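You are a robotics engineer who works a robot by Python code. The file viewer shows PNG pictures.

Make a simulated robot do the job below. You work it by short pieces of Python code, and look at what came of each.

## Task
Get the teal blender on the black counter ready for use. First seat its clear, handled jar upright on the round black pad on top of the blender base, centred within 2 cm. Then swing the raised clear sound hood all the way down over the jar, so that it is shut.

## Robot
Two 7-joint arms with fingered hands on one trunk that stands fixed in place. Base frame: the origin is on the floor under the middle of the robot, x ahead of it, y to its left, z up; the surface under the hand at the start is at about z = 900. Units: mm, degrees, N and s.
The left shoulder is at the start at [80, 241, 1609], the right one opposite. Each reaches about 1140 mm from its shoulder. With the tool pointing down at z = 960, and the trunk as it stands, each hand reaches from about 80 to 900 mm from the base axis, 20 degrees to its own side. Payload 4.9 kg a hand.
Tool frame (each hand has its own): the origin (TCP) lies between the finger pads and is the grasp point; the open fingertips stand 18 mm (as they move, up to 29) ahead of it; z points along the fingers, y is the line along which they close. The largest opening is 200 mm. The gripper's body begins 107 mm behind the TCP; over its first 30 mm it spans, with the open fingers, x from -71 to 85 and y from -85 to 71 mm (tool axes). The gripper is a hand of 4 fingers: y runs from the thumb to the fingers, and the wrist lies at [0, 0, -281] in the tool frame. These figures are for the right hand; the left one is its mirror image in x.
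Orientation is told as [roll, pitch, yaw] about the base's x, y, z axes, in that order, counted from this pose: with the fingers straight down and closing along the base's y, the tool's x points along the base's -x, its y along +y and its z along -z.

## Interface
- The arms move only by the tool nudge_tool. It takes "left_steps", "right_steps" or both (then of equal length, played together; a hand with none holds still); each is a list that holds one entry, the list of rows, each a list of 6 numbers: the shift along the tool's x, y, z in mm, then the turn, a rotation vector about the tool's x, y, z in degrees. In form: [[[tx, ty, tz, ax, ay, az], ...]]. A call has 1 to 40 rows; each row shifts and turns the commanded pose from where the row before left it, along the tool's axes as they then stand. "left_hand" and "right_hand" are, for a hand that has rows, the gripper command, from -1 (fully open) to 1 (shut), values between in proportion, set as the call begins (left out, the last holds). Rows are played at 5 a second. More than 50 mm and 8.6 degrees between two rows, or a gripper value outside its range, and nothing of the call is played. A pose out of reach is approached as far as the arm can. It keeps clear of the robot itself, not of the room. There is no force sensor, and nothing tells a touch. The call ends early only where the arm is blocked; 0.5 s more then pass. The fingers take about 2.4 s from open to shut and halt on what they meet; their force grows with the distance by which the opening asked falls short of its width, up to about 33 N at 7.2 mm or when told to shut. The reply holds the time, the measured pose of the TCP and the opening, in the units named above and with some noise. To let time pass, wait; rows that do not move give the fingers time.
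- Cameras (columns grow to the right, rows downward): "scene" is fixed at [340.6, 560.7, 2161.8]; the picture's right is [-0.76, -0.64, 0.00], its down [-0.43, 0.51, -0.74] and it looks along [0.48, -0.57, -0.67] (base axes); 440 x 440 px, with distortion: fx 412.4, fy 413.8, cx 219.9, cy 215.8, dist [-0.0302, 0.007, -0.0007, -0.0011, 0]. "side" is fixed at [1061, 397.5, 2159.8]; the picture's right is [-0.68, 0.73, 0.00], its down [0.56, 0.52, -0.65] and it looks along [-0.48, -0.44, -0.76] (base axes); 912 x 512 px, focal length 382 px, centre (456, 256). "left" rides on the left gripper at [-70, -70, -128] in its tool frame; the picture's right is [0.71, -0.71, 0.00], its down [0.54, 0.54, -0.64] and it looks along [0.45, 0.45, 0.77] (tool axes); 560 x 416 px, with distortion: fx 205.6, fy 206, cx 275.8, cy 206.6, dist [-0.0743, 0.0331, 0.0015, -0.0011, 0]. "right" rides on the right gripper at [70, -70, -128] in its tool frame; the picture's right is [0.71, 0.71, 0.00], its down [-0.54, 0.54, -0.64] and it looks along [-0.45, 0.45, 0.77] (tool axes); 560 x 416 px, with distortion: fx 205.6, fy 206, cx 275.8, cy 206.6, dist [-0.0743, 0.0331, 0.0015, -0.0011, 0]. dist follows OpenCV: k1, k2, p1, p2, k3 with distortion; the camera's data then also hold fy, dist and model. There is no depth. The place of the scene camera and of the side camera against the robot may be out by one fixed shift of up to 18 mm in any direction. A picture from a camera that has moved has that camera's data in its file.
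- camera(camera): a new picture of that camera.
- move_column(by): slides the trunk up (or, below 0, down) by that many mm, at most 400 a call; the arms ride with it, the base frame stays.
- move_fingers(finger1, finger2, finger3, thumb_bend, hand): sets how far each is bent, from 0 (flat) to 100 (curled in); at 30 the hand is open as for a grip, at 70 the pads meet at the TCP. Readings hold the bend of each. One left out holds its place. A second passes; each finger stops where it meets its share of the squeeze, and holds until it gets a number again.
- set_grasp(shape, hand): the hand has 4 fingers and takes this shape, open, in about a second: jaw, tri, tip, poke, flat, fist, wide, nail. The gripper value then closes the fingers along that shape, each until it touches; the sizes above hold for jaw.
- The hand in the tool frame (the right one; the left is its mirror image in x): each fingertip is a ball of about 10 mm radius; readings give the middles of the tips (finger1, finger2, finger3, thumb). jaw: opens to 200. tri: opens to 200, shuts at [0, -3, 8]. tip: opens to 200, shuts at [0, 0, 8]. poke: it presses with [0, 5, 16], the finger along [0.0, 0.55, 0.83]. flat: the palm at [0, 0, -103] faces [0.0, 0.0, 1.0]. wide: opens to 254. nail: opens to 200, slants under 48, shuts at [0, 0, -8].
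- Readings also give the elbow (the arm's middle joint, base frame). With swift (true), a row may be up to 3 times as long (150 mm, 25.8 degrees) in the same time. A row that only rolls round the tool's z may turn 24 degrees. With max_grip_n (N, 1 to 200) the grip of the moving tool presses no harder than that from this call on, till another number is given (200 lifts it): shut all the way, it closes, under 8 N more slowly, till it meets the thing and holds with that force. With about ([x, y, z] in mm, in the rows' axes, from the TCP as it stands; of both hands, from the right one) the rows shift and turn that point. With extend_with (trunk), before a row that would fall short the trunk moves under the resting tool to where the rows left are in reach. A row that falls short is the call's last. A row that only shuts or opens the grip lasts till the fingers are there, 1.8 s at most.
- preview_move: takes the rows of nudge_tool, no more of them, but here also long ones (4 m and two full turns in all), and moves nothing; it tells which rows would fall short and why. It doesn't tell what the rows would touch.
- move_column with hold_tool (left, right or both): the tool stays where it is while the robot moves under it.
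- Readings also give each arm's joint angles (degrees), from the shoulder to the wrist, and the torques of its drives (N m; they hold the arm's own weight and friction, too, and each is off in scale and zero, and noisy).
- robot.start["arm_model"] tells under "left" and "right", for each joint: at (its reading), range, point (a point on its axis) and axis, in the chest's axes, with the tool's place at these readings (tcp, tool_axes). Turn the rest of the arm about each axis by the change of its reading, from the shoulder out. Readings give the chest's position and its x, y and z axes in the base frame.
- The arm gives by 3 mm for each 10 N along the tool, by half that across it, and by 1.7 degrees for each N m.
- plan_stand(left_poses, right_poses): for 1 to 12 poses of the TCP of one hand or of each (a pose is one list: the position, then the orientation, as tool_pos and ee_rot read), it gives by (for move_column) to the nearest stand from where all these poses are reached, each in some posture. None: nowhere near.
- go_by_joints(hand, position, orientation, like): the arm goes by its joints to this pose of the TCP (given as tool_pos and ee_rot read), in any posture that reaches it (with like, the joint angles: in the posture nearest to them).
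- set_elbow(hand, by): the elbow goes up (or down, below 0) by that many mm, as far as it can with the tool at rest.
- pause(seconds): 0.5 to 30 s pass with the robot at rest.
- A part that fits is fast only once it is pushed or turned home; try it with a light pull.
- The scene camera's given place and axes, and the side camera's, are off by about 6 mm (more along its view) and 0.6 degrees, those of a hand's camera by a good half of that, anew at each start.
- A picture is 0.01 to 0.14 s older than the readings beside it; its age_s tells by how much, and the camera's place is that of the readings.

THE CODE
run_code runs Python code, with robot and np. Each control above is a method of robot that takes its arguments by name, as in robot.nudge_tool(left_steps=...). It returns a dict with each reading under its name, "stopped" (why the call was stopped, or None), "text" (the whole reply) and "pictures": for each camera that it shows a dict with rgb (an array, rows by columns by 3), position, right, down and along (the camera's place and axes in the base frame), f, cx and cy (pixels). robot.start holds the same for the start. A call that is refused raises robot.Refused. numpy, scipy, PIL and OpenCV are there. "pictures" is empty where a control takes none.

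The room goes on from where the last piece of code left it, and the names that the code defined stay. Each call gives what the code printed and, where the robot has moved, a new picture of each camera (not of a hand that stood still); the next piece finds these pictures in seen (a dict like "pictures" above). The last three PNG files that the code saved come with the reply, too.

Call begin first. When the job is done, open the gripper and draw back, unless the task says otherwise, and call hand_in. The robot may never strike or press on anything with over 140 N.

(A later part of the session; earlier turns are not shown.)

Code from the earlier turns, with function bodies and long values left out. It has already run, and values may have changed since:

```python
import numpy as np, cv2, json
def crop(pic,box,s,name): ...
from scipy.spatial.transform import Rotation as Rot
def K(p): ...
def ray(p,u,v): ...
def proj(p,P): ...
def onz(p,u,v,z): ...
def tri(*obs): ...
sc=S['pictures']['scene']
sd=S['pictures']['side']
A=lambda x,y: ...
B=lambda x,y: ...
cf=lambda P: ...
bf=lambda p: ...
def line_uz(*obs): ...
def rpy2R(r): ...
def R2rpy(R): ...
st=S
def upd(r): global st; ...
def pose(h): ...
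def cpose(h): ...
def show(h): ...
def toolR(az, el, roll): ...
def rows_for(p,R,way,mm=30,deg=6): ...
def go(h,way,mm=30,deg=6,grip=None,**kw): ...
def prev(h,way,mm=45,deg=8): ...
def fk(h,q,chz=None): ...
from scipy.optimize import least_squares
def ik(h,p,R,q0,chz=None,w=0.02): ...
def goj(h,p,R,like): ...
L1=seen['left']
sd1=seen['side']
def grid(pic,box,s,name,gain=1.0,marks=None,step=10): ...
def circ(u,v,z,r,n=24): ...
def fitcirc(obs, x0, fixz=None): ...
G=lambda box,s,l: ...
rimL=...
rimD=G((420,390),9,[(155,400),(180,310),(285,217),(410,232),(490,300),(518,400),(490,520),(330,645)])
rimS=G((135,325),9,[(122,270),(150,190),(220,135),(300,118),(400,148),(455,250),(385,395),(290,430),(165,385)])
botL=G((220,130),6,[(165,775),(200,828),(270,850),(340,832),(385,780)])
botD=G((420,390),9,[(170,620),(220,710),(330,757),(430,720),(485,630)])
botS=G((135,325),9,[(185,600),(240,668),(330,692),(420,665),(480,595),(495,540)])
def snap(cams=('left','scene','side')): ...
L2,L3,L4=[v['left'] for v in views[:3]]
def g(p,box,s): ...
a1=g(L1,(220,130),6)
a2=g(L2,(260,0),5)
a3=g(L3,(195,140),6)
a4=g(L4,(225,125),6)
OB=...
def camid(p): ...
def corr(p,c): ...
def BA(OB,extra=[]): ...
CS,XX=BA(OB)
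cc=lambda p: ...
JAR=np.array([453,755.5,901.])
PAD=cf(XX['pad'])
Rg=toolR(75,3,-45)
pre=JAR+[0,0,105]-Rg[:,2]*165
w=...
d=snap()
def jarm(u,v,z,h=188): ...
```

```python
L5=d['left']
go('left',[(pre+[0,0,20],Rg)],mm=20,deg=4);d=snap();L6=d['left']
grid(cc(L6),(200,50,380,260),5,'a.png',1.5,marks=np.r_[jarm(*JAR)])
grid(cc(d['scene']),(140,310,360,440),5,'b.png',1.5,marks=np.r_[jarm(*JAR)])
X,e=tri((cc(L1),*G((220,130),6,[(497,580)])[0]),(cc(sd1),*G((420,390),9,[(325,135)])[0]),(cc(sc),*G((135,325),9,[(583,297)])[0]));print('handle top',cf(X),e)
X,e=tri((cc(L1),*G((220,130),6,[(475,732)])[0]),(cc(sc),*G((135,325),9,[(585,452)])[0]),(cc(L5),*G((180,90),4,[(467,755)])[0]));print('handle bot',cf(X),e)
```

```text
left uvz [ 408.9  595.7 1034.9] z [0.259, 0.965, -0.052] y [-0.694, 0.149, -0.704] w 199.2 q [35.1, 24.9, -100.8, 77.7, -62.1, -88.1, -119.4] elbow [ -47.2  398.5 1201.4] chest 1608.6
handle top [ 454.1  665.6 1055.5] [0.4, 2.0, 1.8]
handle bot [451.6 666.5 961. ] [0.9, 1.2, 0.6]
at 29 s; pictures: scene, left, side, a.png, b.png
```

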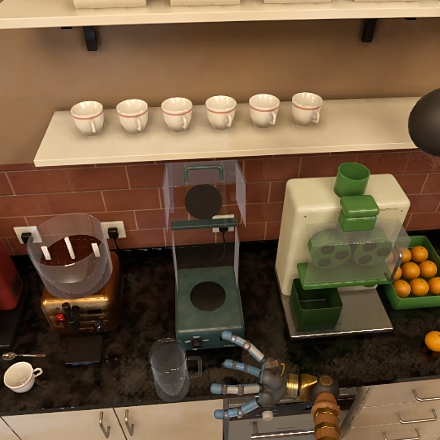

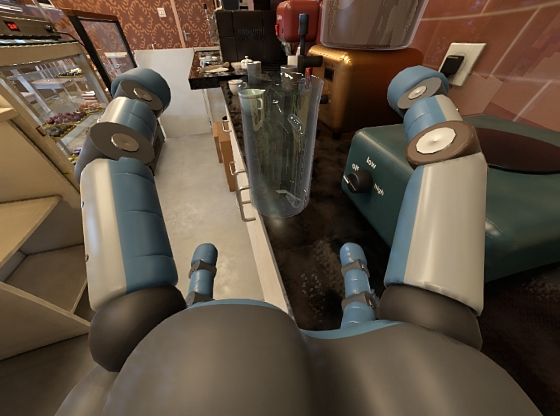

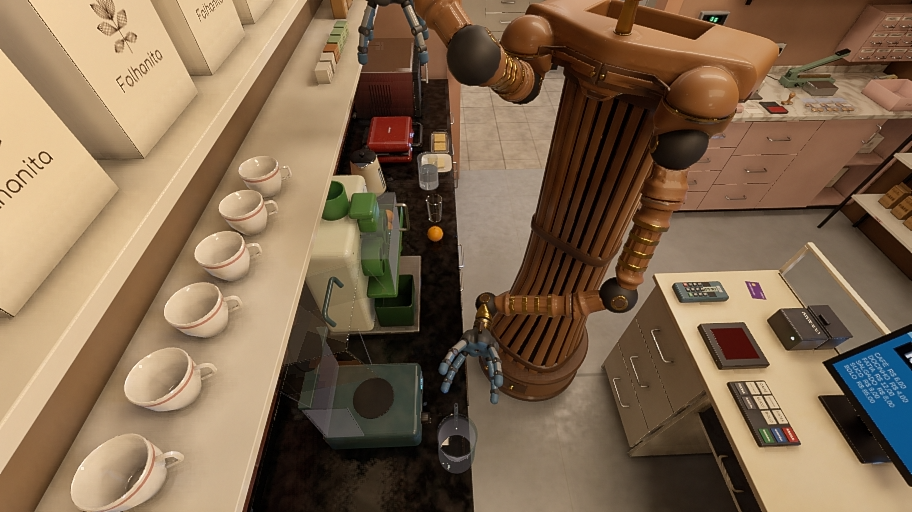

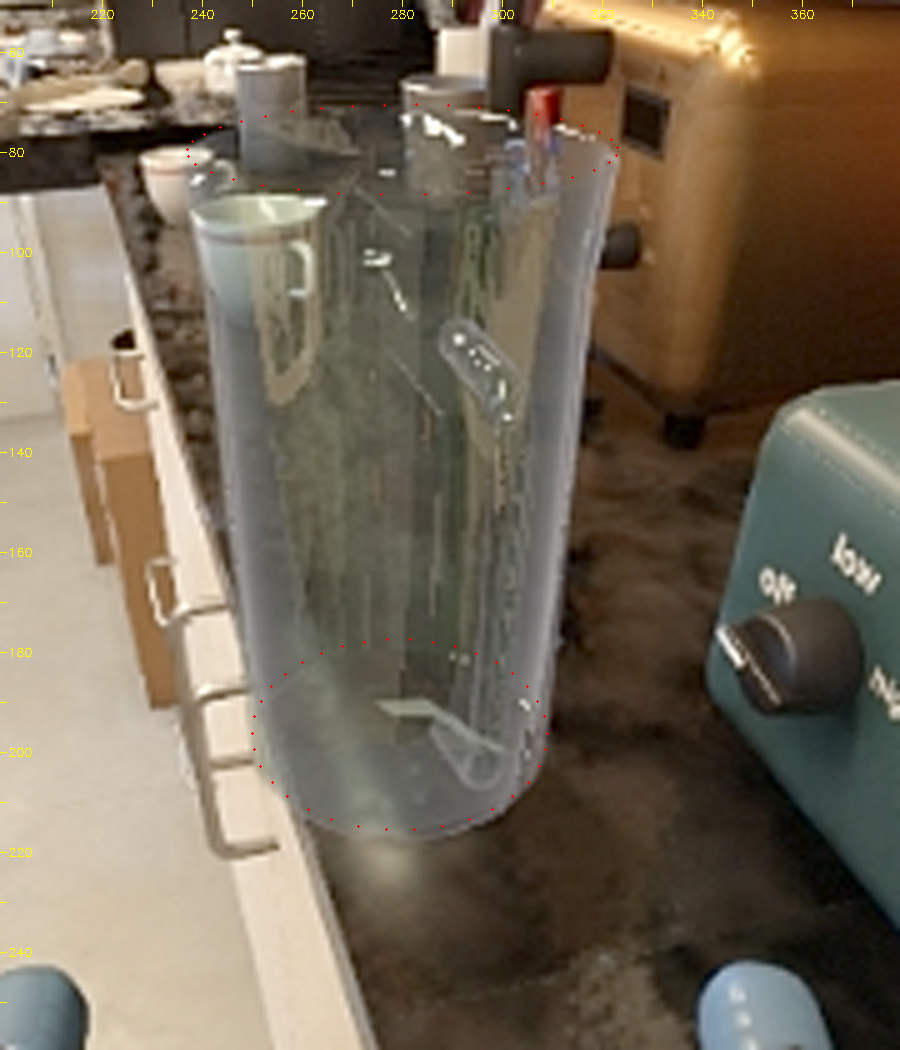

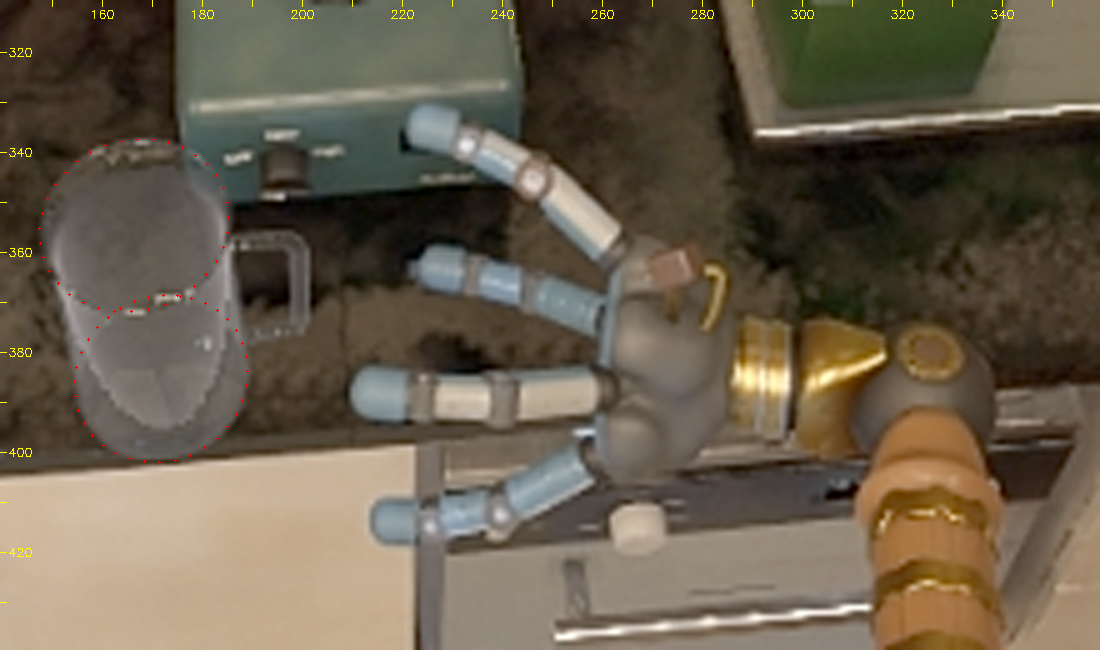

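```python
Gp=JAR+[0,0,106]-Rg[:,2]*4
go('left',[(Gp-Rg[:,2]*70,Rg)],mm=12,deg=4);d=snap()
grid(cc(d['left']),(100,0,460,300),3,'a.png',1.5,marks=np.r_[jarm(*JAR)])
grid(cc(d['scene']),(140,310,360,440),5,'b.png',1.5,marks=np.r_[jarm(*JAR)])
p,R=cpose('left');print('jar in tool',R.T@(JAR+[0,0,106]-p))
```

```text
left uvz [ 435.2  685.1 1011.8] z [0.259, 0.964, -0.053] y [-0.695, 0.148, -0.704] w 199.2 q [26.3, 30.2, -91.8, 64.3, -57.8, -80.5, -112.3] elbow [  -8.8  425.5 1219.9] chest 1608.8
jar in tool [-0.1  1.5 72.7]
at 31 s; pictures: scene, left, side, a.png, b.png
```

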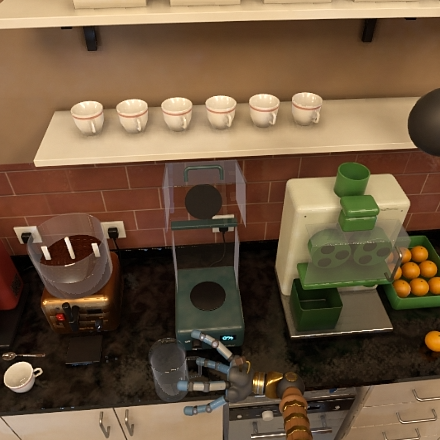

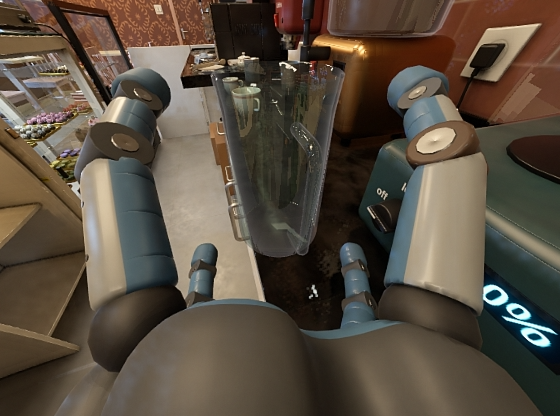

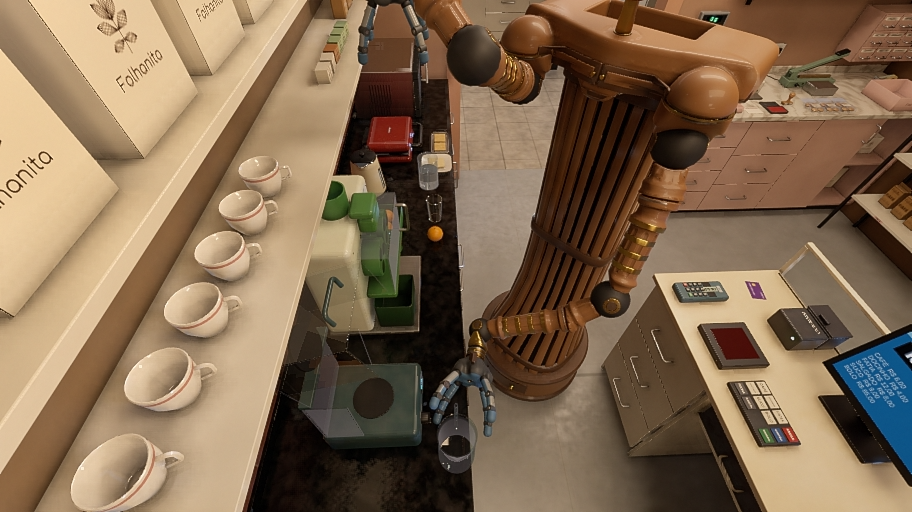

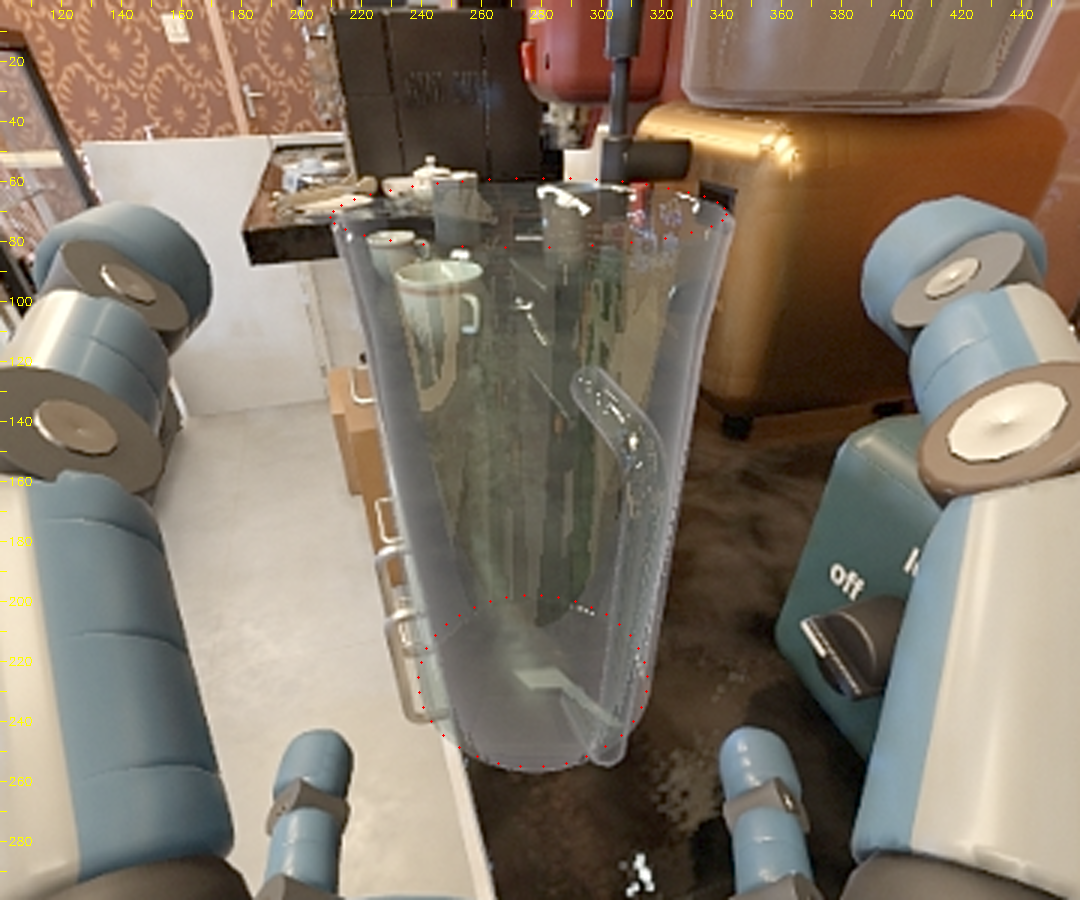

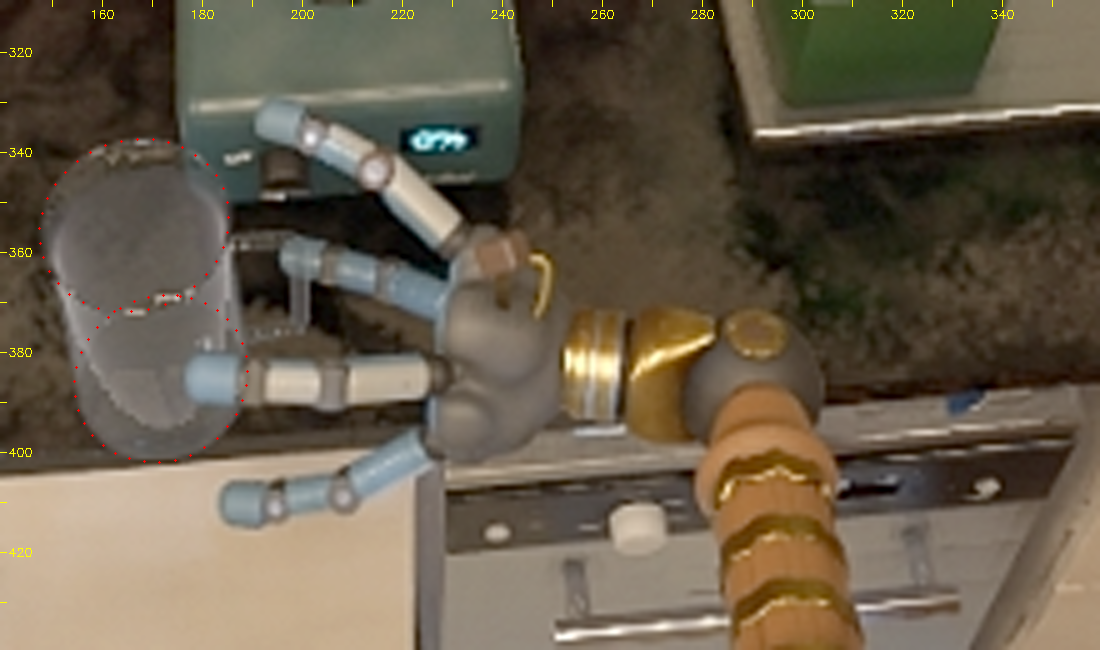

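```python
go('left',[(Gp,Rg)],mm=8,deg=4);d=snap()
grid(cc(d['left']),(100,0,460,340),3,'a.png',1.5,marks=np.r_[jarm(*JAR)])
grid(cc(d['side']),(380,330,540,490),6,'b.png',1.5,marks=np.r_[jarm(*JAR)])
p,R=cpose('left');print('jar in tool',R.T@(JAR+[0,0,106]-p))
```

```text
left uvz [ 452.8  752.1 1003.9] z [0.258, 0.965, -0.053] y [-0.689, 0.145, -0.71] w 199.2 q [20.5, 34.9, -87.1, 53.4, -54.9, -74.5, -106.5] elbow [  25.4  444.6 1241.3] chest 1608.8
jar in tool [-2.8 -1.8  3.1]
at 33 s; pictures: scene, left, side, a.png, b.png
```

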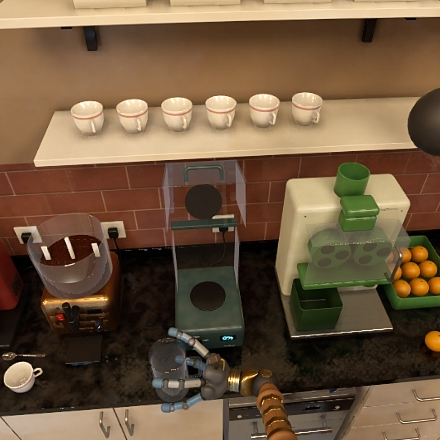

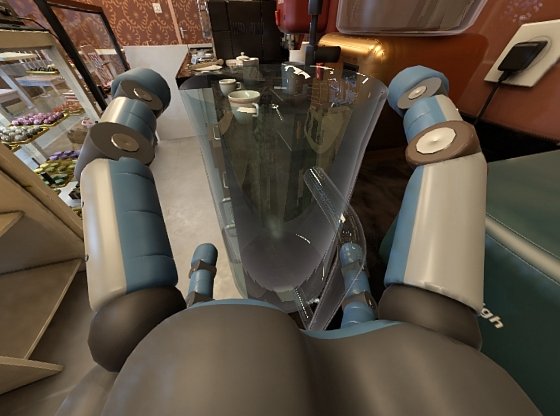

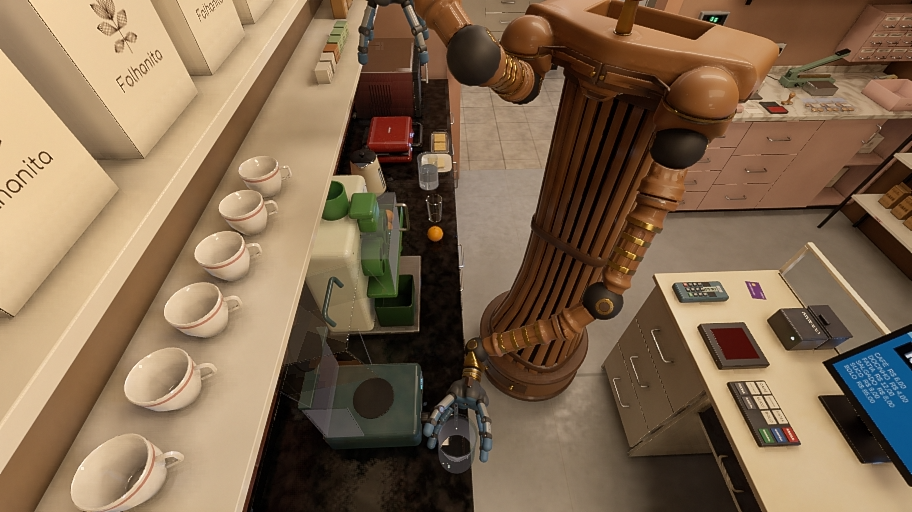

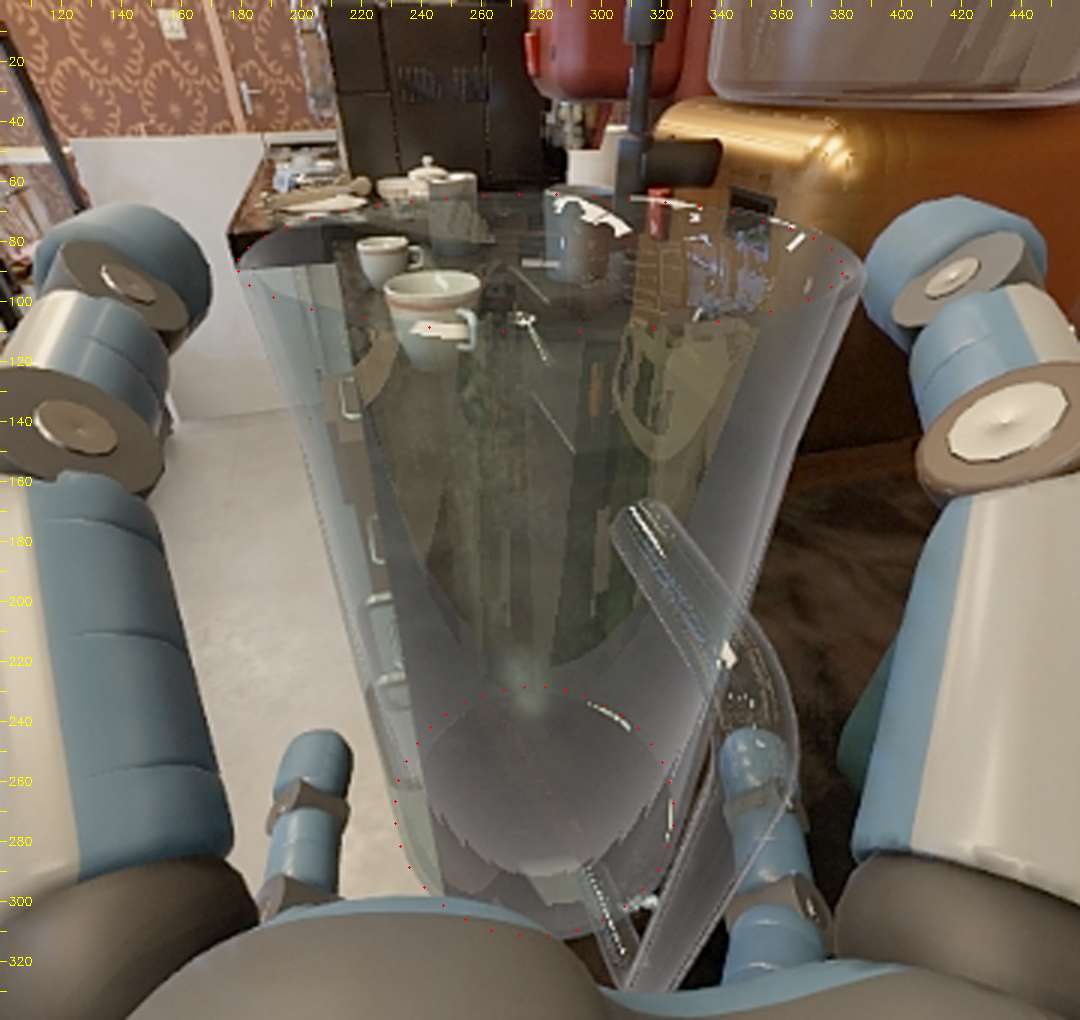

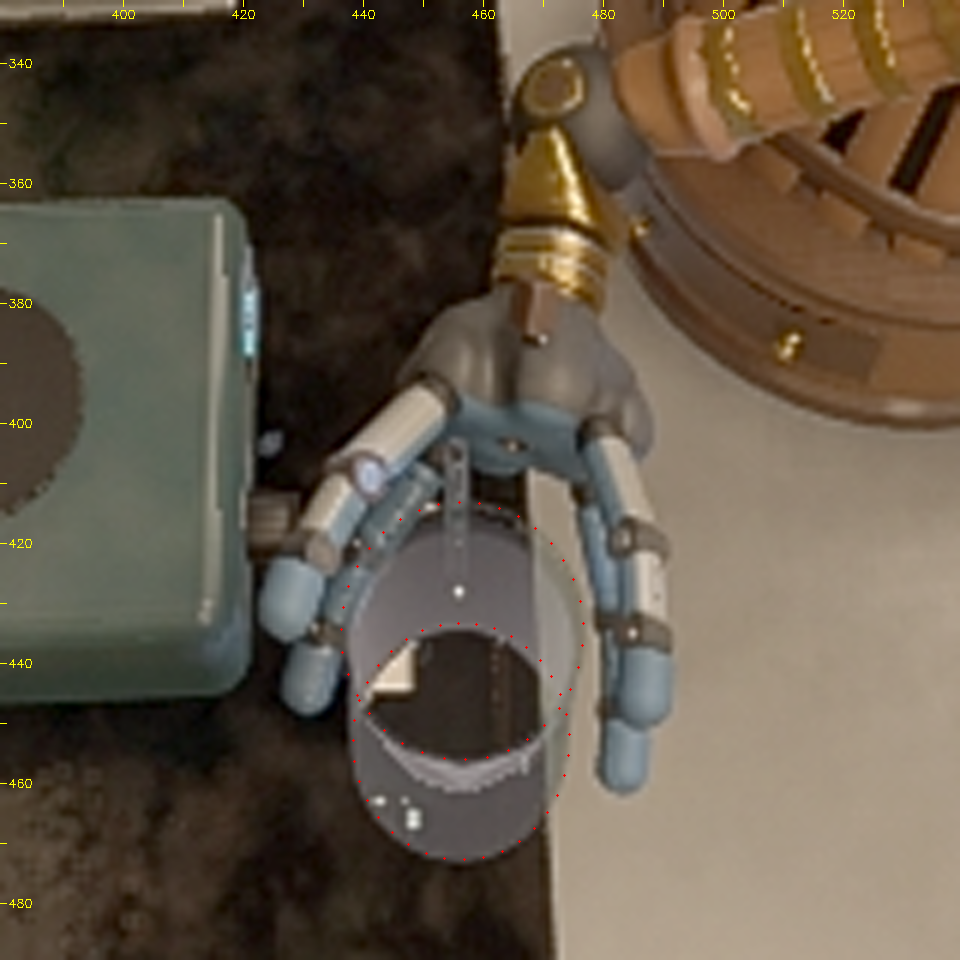

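```python
rt=np.array([np.sin(np.radians(75)),-np.cos(np.radians(75)),0])
go('left',[(Gp+rt*1.8,Rg)],mm=8,deg=4)
def grip(val,n=2,**kw):
    r=upd(robot.nudge_tool(left_steps=[[[0]*6]*n],left_hand=val,**kw));print(val,r['left_grip_width'],r['left_fingertips'],r['left_bend']);return r
grip(-0.8,max_grip_n=20);grip(-0.68);grip(-0.6);grip(-0.52)
d=snap();show('left')
grid(cc(d['left']),(100,0,460,340),3,'a.png',1.5,marks=np.r_[jarm(*JAR)])
grid(cc(d['side']),(380,330,540,490),6,'b.png',1.5,marks=np.r_[jarm(*JAR)])
```

```text
left uvz [ 453.   750.6 1008.5] z [0.258, 0.965, -0.053] y [-0.689, 0.145, -0.71] w 199.2 q [20.8, 34.9, -87.1, 54.2, -54.8, -74.6, -107.1] elbow [  22.4  444.7 1242.2] chest 1608.8
-0.8 177.7 [[-98.7, 0.0, 7.8], [0.1, 99.1, 8.2], [98.3, 0.0, 8.0], [-0.2, -98.8, 8.0]] [34.0, 34.0, 34.0, 35.0]
-0.68 166.5 [[-94.2, -0.4, 7.6], [-0.8, 93.2, 8.6], [94.2, 0.0, 8.3], [0.4, -94.3, 8.2]] [36.0, 36.0, 36.0, 37.0]
-0.6 160.2 [[-89.9, -0.5, 7.8], [-0.2, 90.5, 7.3], [90.3, -0.7, 8.0], [0.0, -90.2, 8.3]] [38.0, 38.0, 38.0, 38.0]
-0.52 145.0 [[-79.5, 0.9, 8.1], [-2.3, 81.0, 9.2], [81.2, -2.3, 9.0], [0.2, -83.3, 7.7]] [42.0, 41.0, 41.0, 42.0]
left uvz [ 453.   750.6 1008.1] z [0.258, 0.965, -0.052] y [-0.69, 0.146, -0.709] w 145.0 q [20.7, 34.9, -87.1, 54.1, -54.9, -74.7, -107.1] elbow [  24.3  443.6 1243.3] chest 1608.8
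at 39 s; pictures: scene, left, side, a.png, b.png
```

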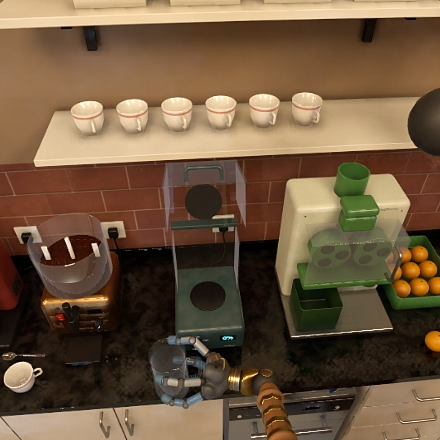

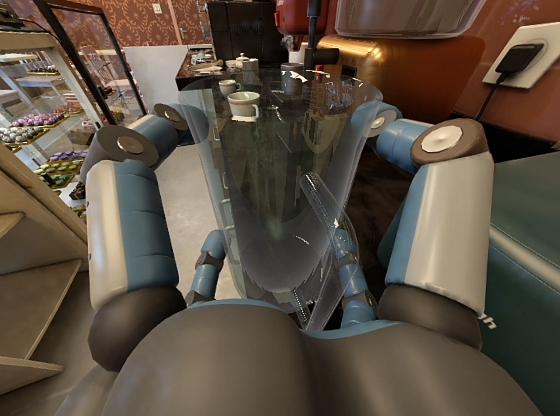

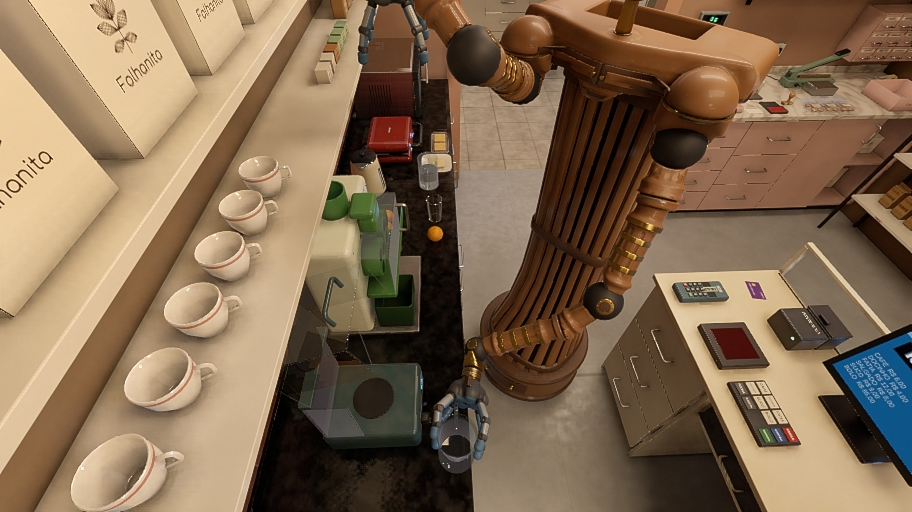

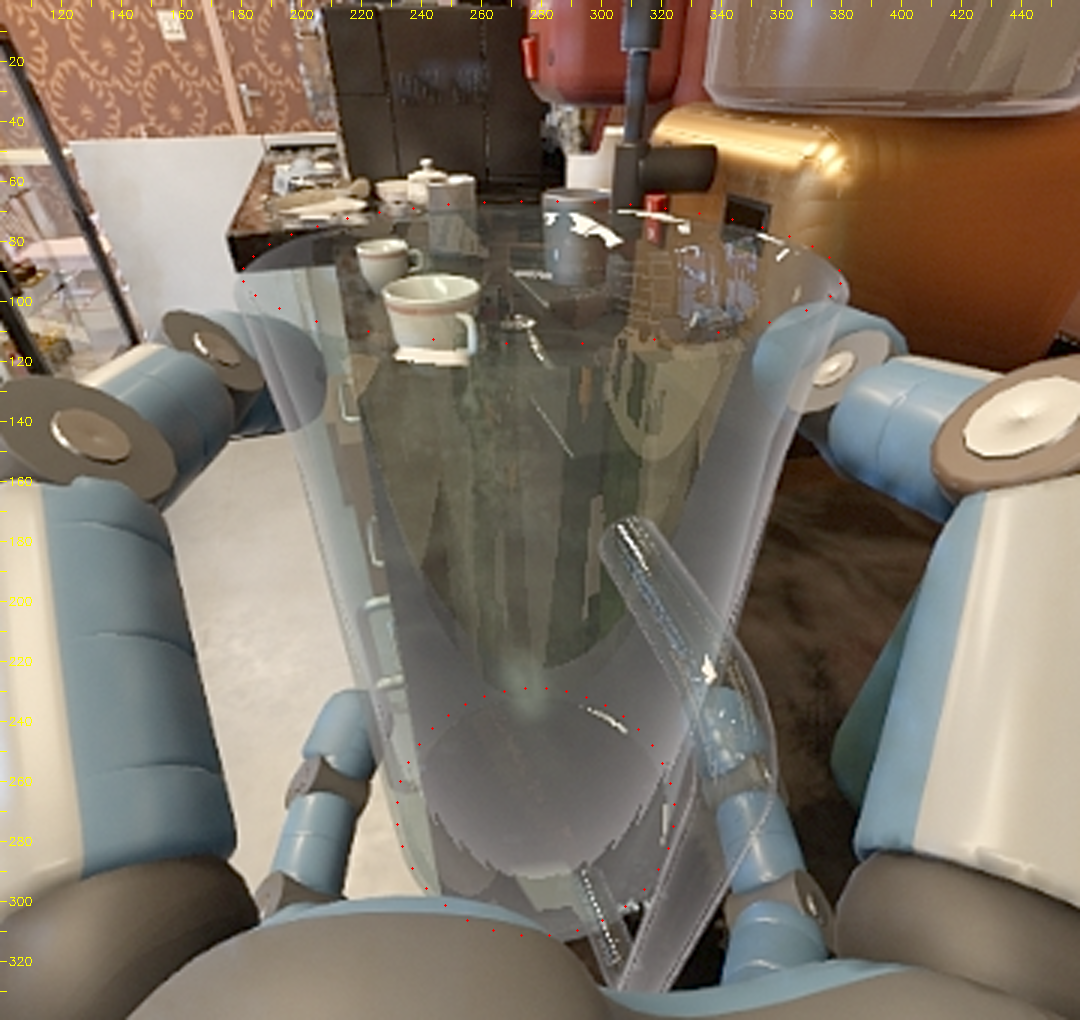

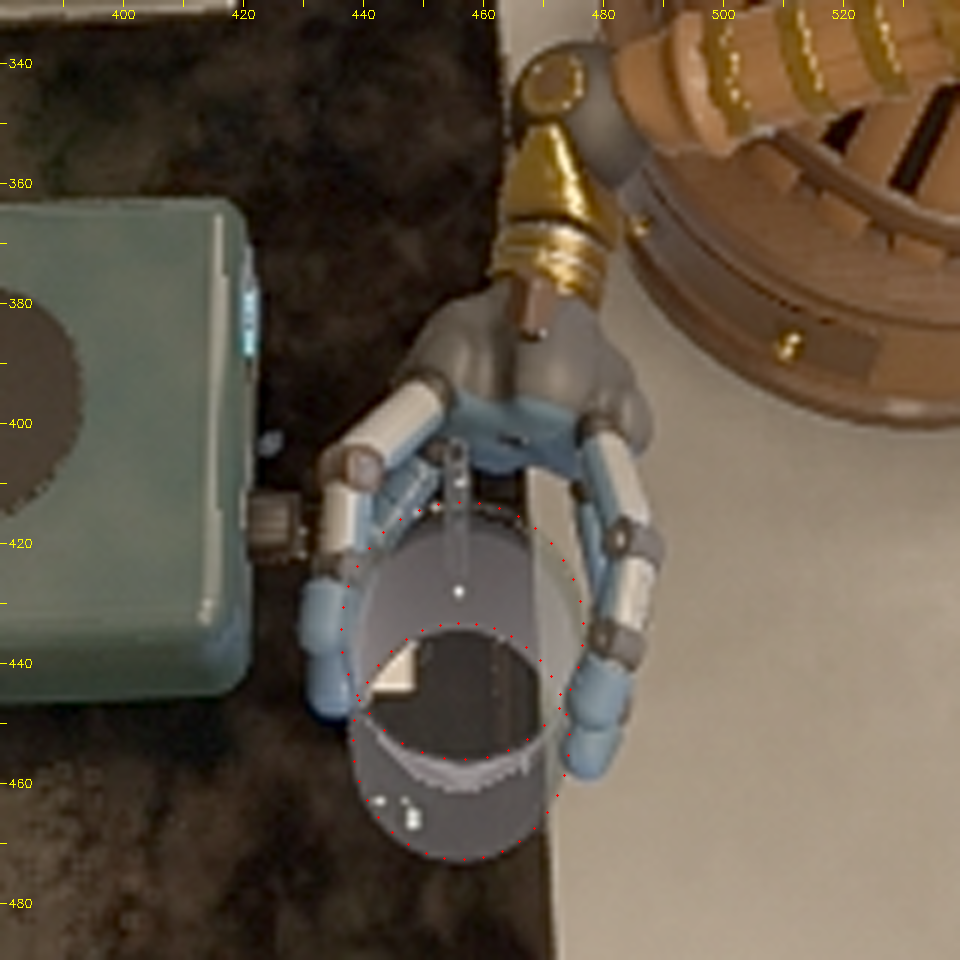

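```python
grip(-0.3,n=4,max_grip_n=20);show('left')
pG,RG=cpose('left')
go('left',[(pG+[0,0,15],RG)],mm=4)
print(st['left_fingertips'],st['left_joint torques'])
d=snap()
grid(cc(d['left']),(100,0,460,340),3,'a.png',1.5,marks=np.r_[jarm(*(JAR+[0,0,15]))])
grid(cc(d['scene']),(130,310,290,440),6,'b.png',1.5,marks=np.r_[jarm(*(JAR+[0,0,15]))])
```

```text
-0.3 140.8 [[-78.6, 2.3, 8.8], [-1.6, 79.7, 8.6], [79.5, -1.9, 9.7], [-0.8, -79.3, 8.9]] [43.0, 42.0, 42.0, 42.0]
left uvz [ 452.5  751.2 1008. ] z [0.258, 0.964, -0.055] y [-0.696, 0.146, -0.702] w 140.8 q [21.0, 34.8, -87.2, 54.6, -54.8, -74.7, -108.0] elbow [  25.7  444.7 1243.2] chest 1608.8
left uvz [ 452.1  749.4 1023.9] z [0.26, 0.964, -0.054] y [-0.696, 0.148, -0.703] w 141.2 q [23.6, 34.7, -87.9, 58.6, -55.0, -75.2, -110.8] elbow [  11.7  448.2 1241.5] chest 1608.8
[[-78.6, 2.3, 8.8], [-1.6, 79.7, 8.6], [79.5, -0.8, 9.2], [-0.8, -79.3, 8.9]] [1.47, 32.32, 6.83, 7.38, -2.13, -1.84, -0.04]
at 43 s; pictures: scene, left, side, a.png, b.png
```

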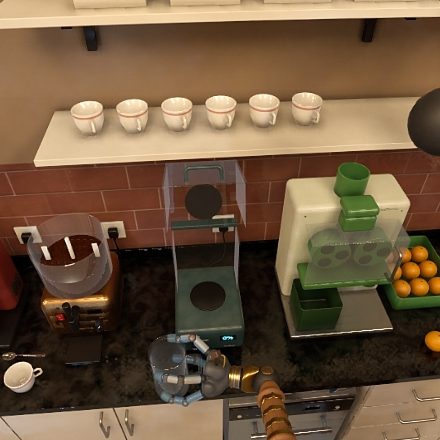

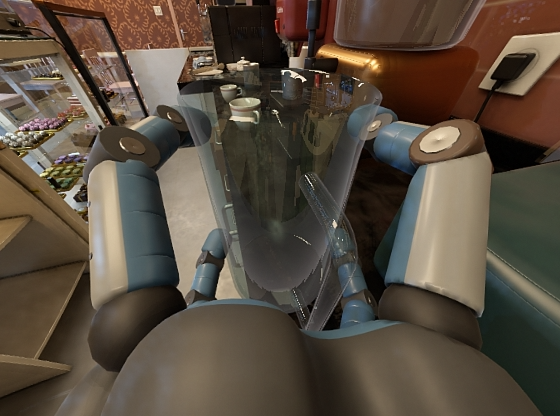

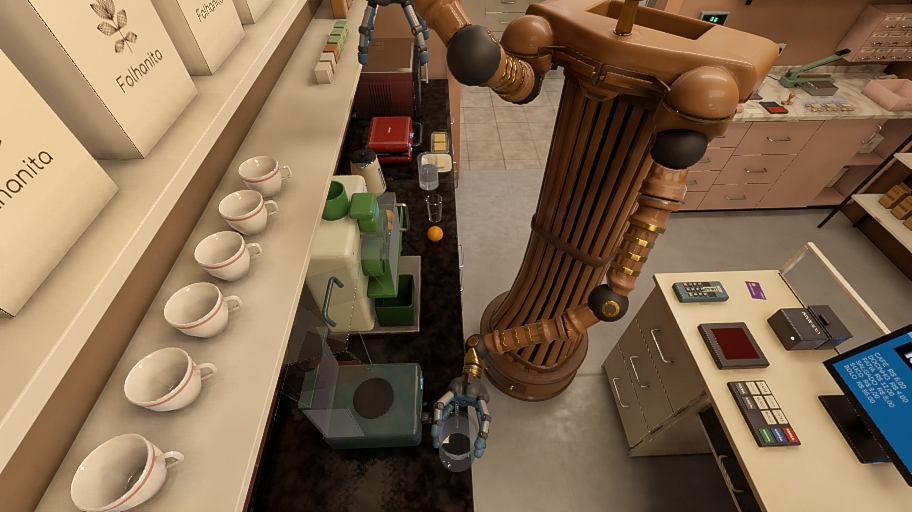

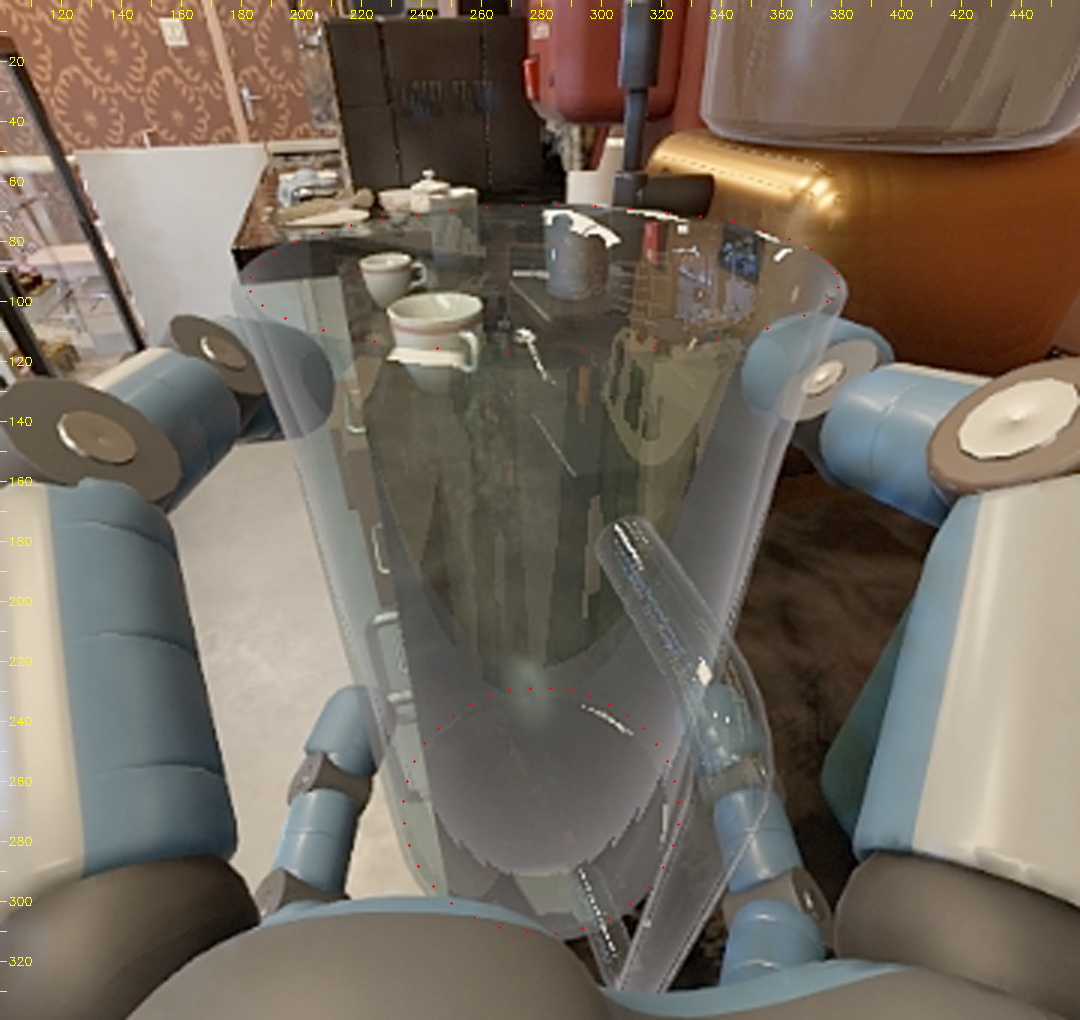

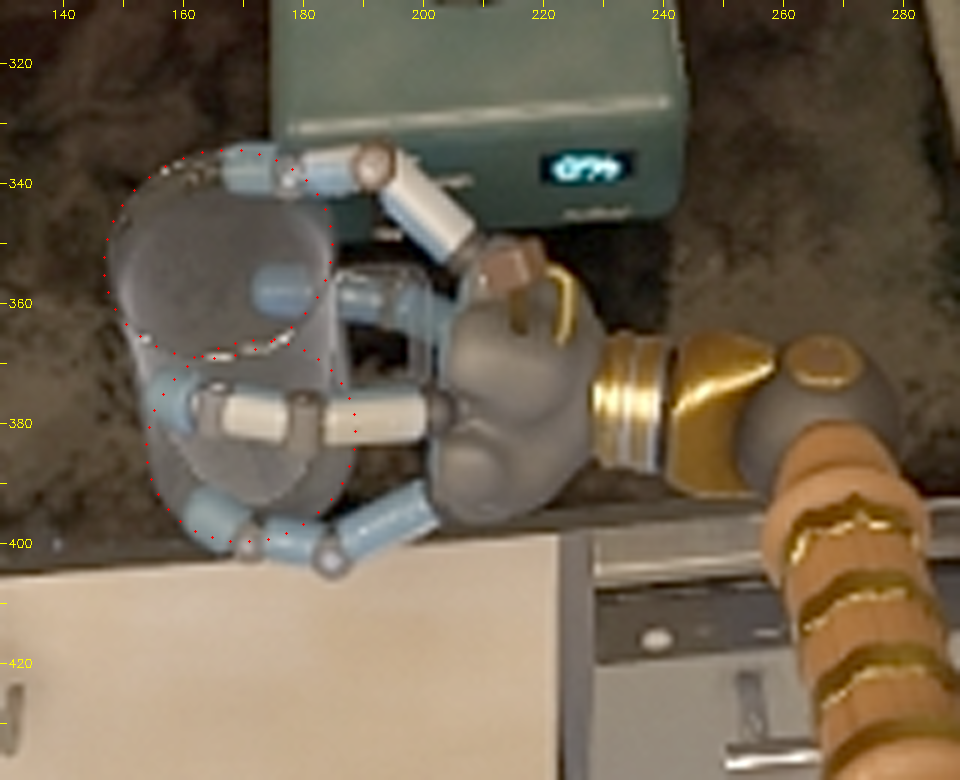

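```python
Jt=RG.T@(JAR-pG)   # jar bottom centre in tool
print(Jt)
def tcp_for(J,az):
    R=Rot.from_euler('z',az-75,degrees=True).as_matrix()@RG
    return np.array(J,float)-R@Jt,R
go('left',[tcp_for([438,755,930],75),tcp_for([438,755,1060],75)],mm=10,deg=3)
go('left',[tcp_for([500,640,1060],24)],mm=12,deg=3)
print(st['left_fingertips'])
d=snap();p,R=cpose('left');J=p+R@Jt;print(J)
grid(cc(d['left']),(100,0,460,340),3,'a.png',1.5,marks=np.r_[jarm(*J),circ(*PAD,57)])
grid(cc(d['side']),(300,330,520,490),5,'b.png',1.5,marks=np.r_[jarm(*J),circ(*PAD,57)])
```

```text
[75.3 75.4 10.2]
left uvz [ 436.1  751.7 1167.3] z [0.257, 0.965, -0.053] y [-0.697, 0.148, -0.701] w 141.2 q [38.9, 36.0, -91.4, 86.0, -51.7, -79.2, -131.6] elbow [ -49.   482.1 1247.5] chest 1607.5
left uvz [ 495.6  636.  1166.8] z [0.912, 0.407, -0.053] y [-0.323, 0.633, -0.704] w 141.2 q [57.8, 50.2, -115.4, 98.4, -59.2, -35.1, -115.6] elbow [-157.6  557.6 1310.9] chest 1609.2
[[-78.3, 1.6, 8.4], [-1.6, 79.7, 8.6], [79.5, -0.8, 9.2], [-0.8, -79.3, 8.9]]
[ 499.5  638.2 1059.8]
at 51 s; pictures: scene, left, side, a.png, b.png
```

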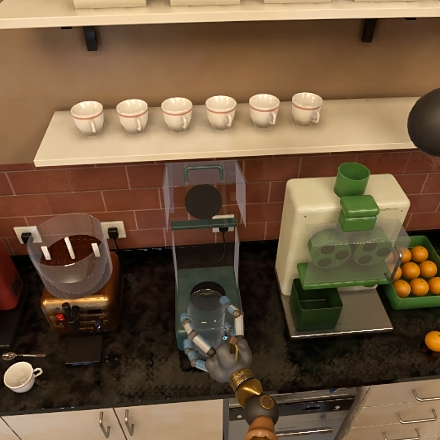

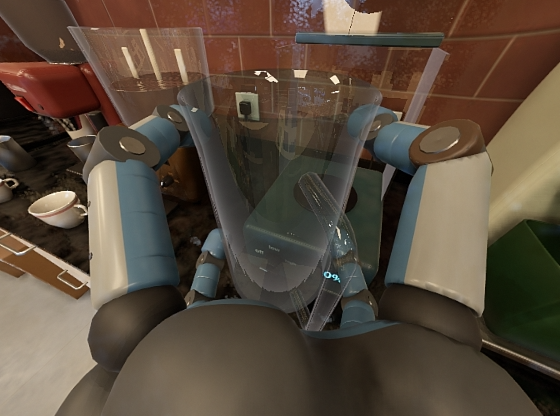

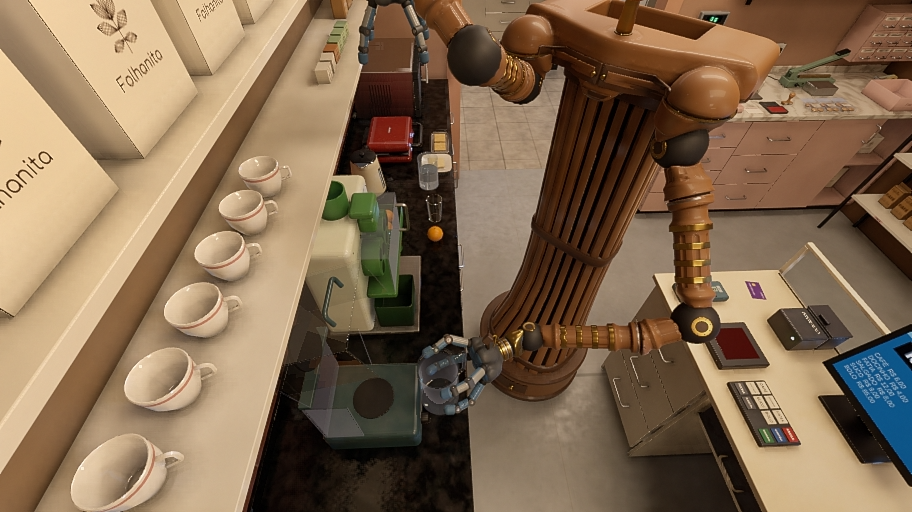

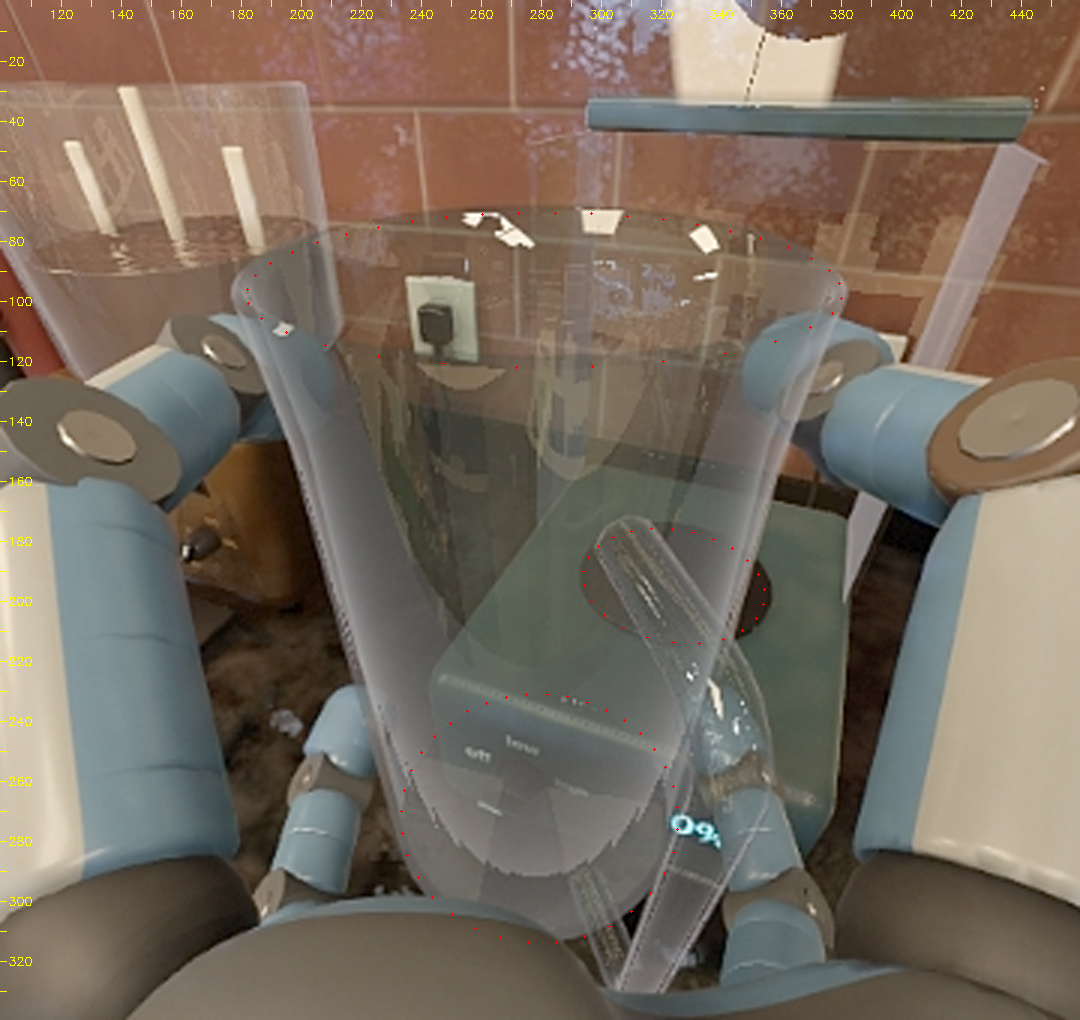

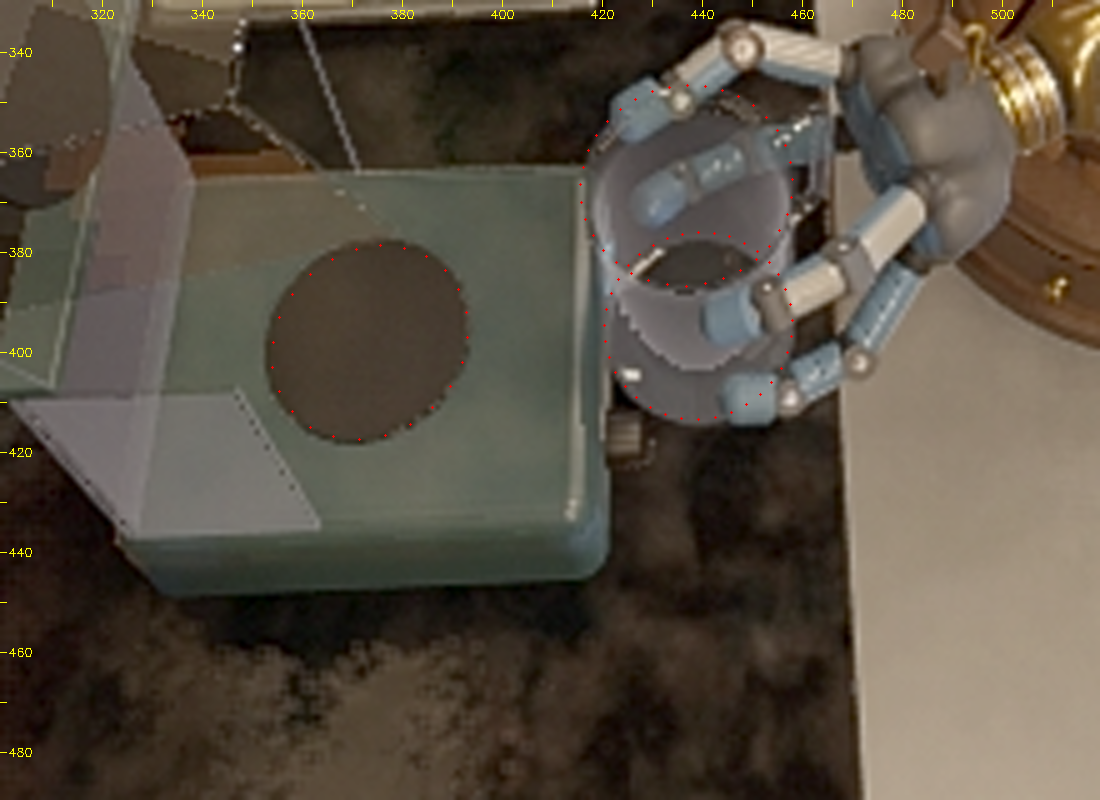

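```python
tgtJ=np.array([PAD[0]+1,PAD[1]-1,1052])
prev('left',[tcp_for([600,631,1056],24),tcp_for(tgtJ,24)])
go('left',[tcp_for([600,631,1056],24),tcp_for(tgtJ,24)],mm=10,deg=3)
print(st['left_fingertips'],st['left_joint torques'])
d=snap();p,R=cpose('left');J=p+R@Jt;print(J)
grid(cc(d['left']),(100,0,460,340),3,'a.png',1.5,marks=np.r_[jarm(*J),circ(*PAD,60)])
grid(cc(d['side']),(300,320,460,460),6,'b.png',1.5,marks=np.r_[jarm(*J),circ(*PAD,60)])
grid(cc(d['scene']),(150,200,290,370),6,'c.png',1.5,marks=np.r_[jarm(*J),circ(*PAD,60)])
```

```text
6 every row is in reach
left fingertips at the last pose, as now bent (base frame): [[964.0, -8.0, 1214.0], [960.0, -3.0, 1104.0], [917.0, -110.0, 1103.0], [922.0, -112.0, 1215.0]]
left uvz [ 691.9  627.2 1159.3] z [0.912, 0.407, -0.053] y [-0.323, 0.631, -0.705] w 141.1 q [23.8, 50.5, -95.7, 69.8, -57.3, -34.6, -108.8] elbow [  40.2  529.6 1321.2] chest 1609.5
[[-78.3, 1.6, 8.4], [-1.6, 79.7, 8.6], [79.5, -0.8, 9.2], [-0.8, -79.3, 8.9]] [1.72, 37.58, 10.7, 7.28, -1.25, -1.92, -0.09]
[ 695.9  629.3 1052.3]
at 56 s; pictures: scene, left, side, a.png, b.png, c.png
```

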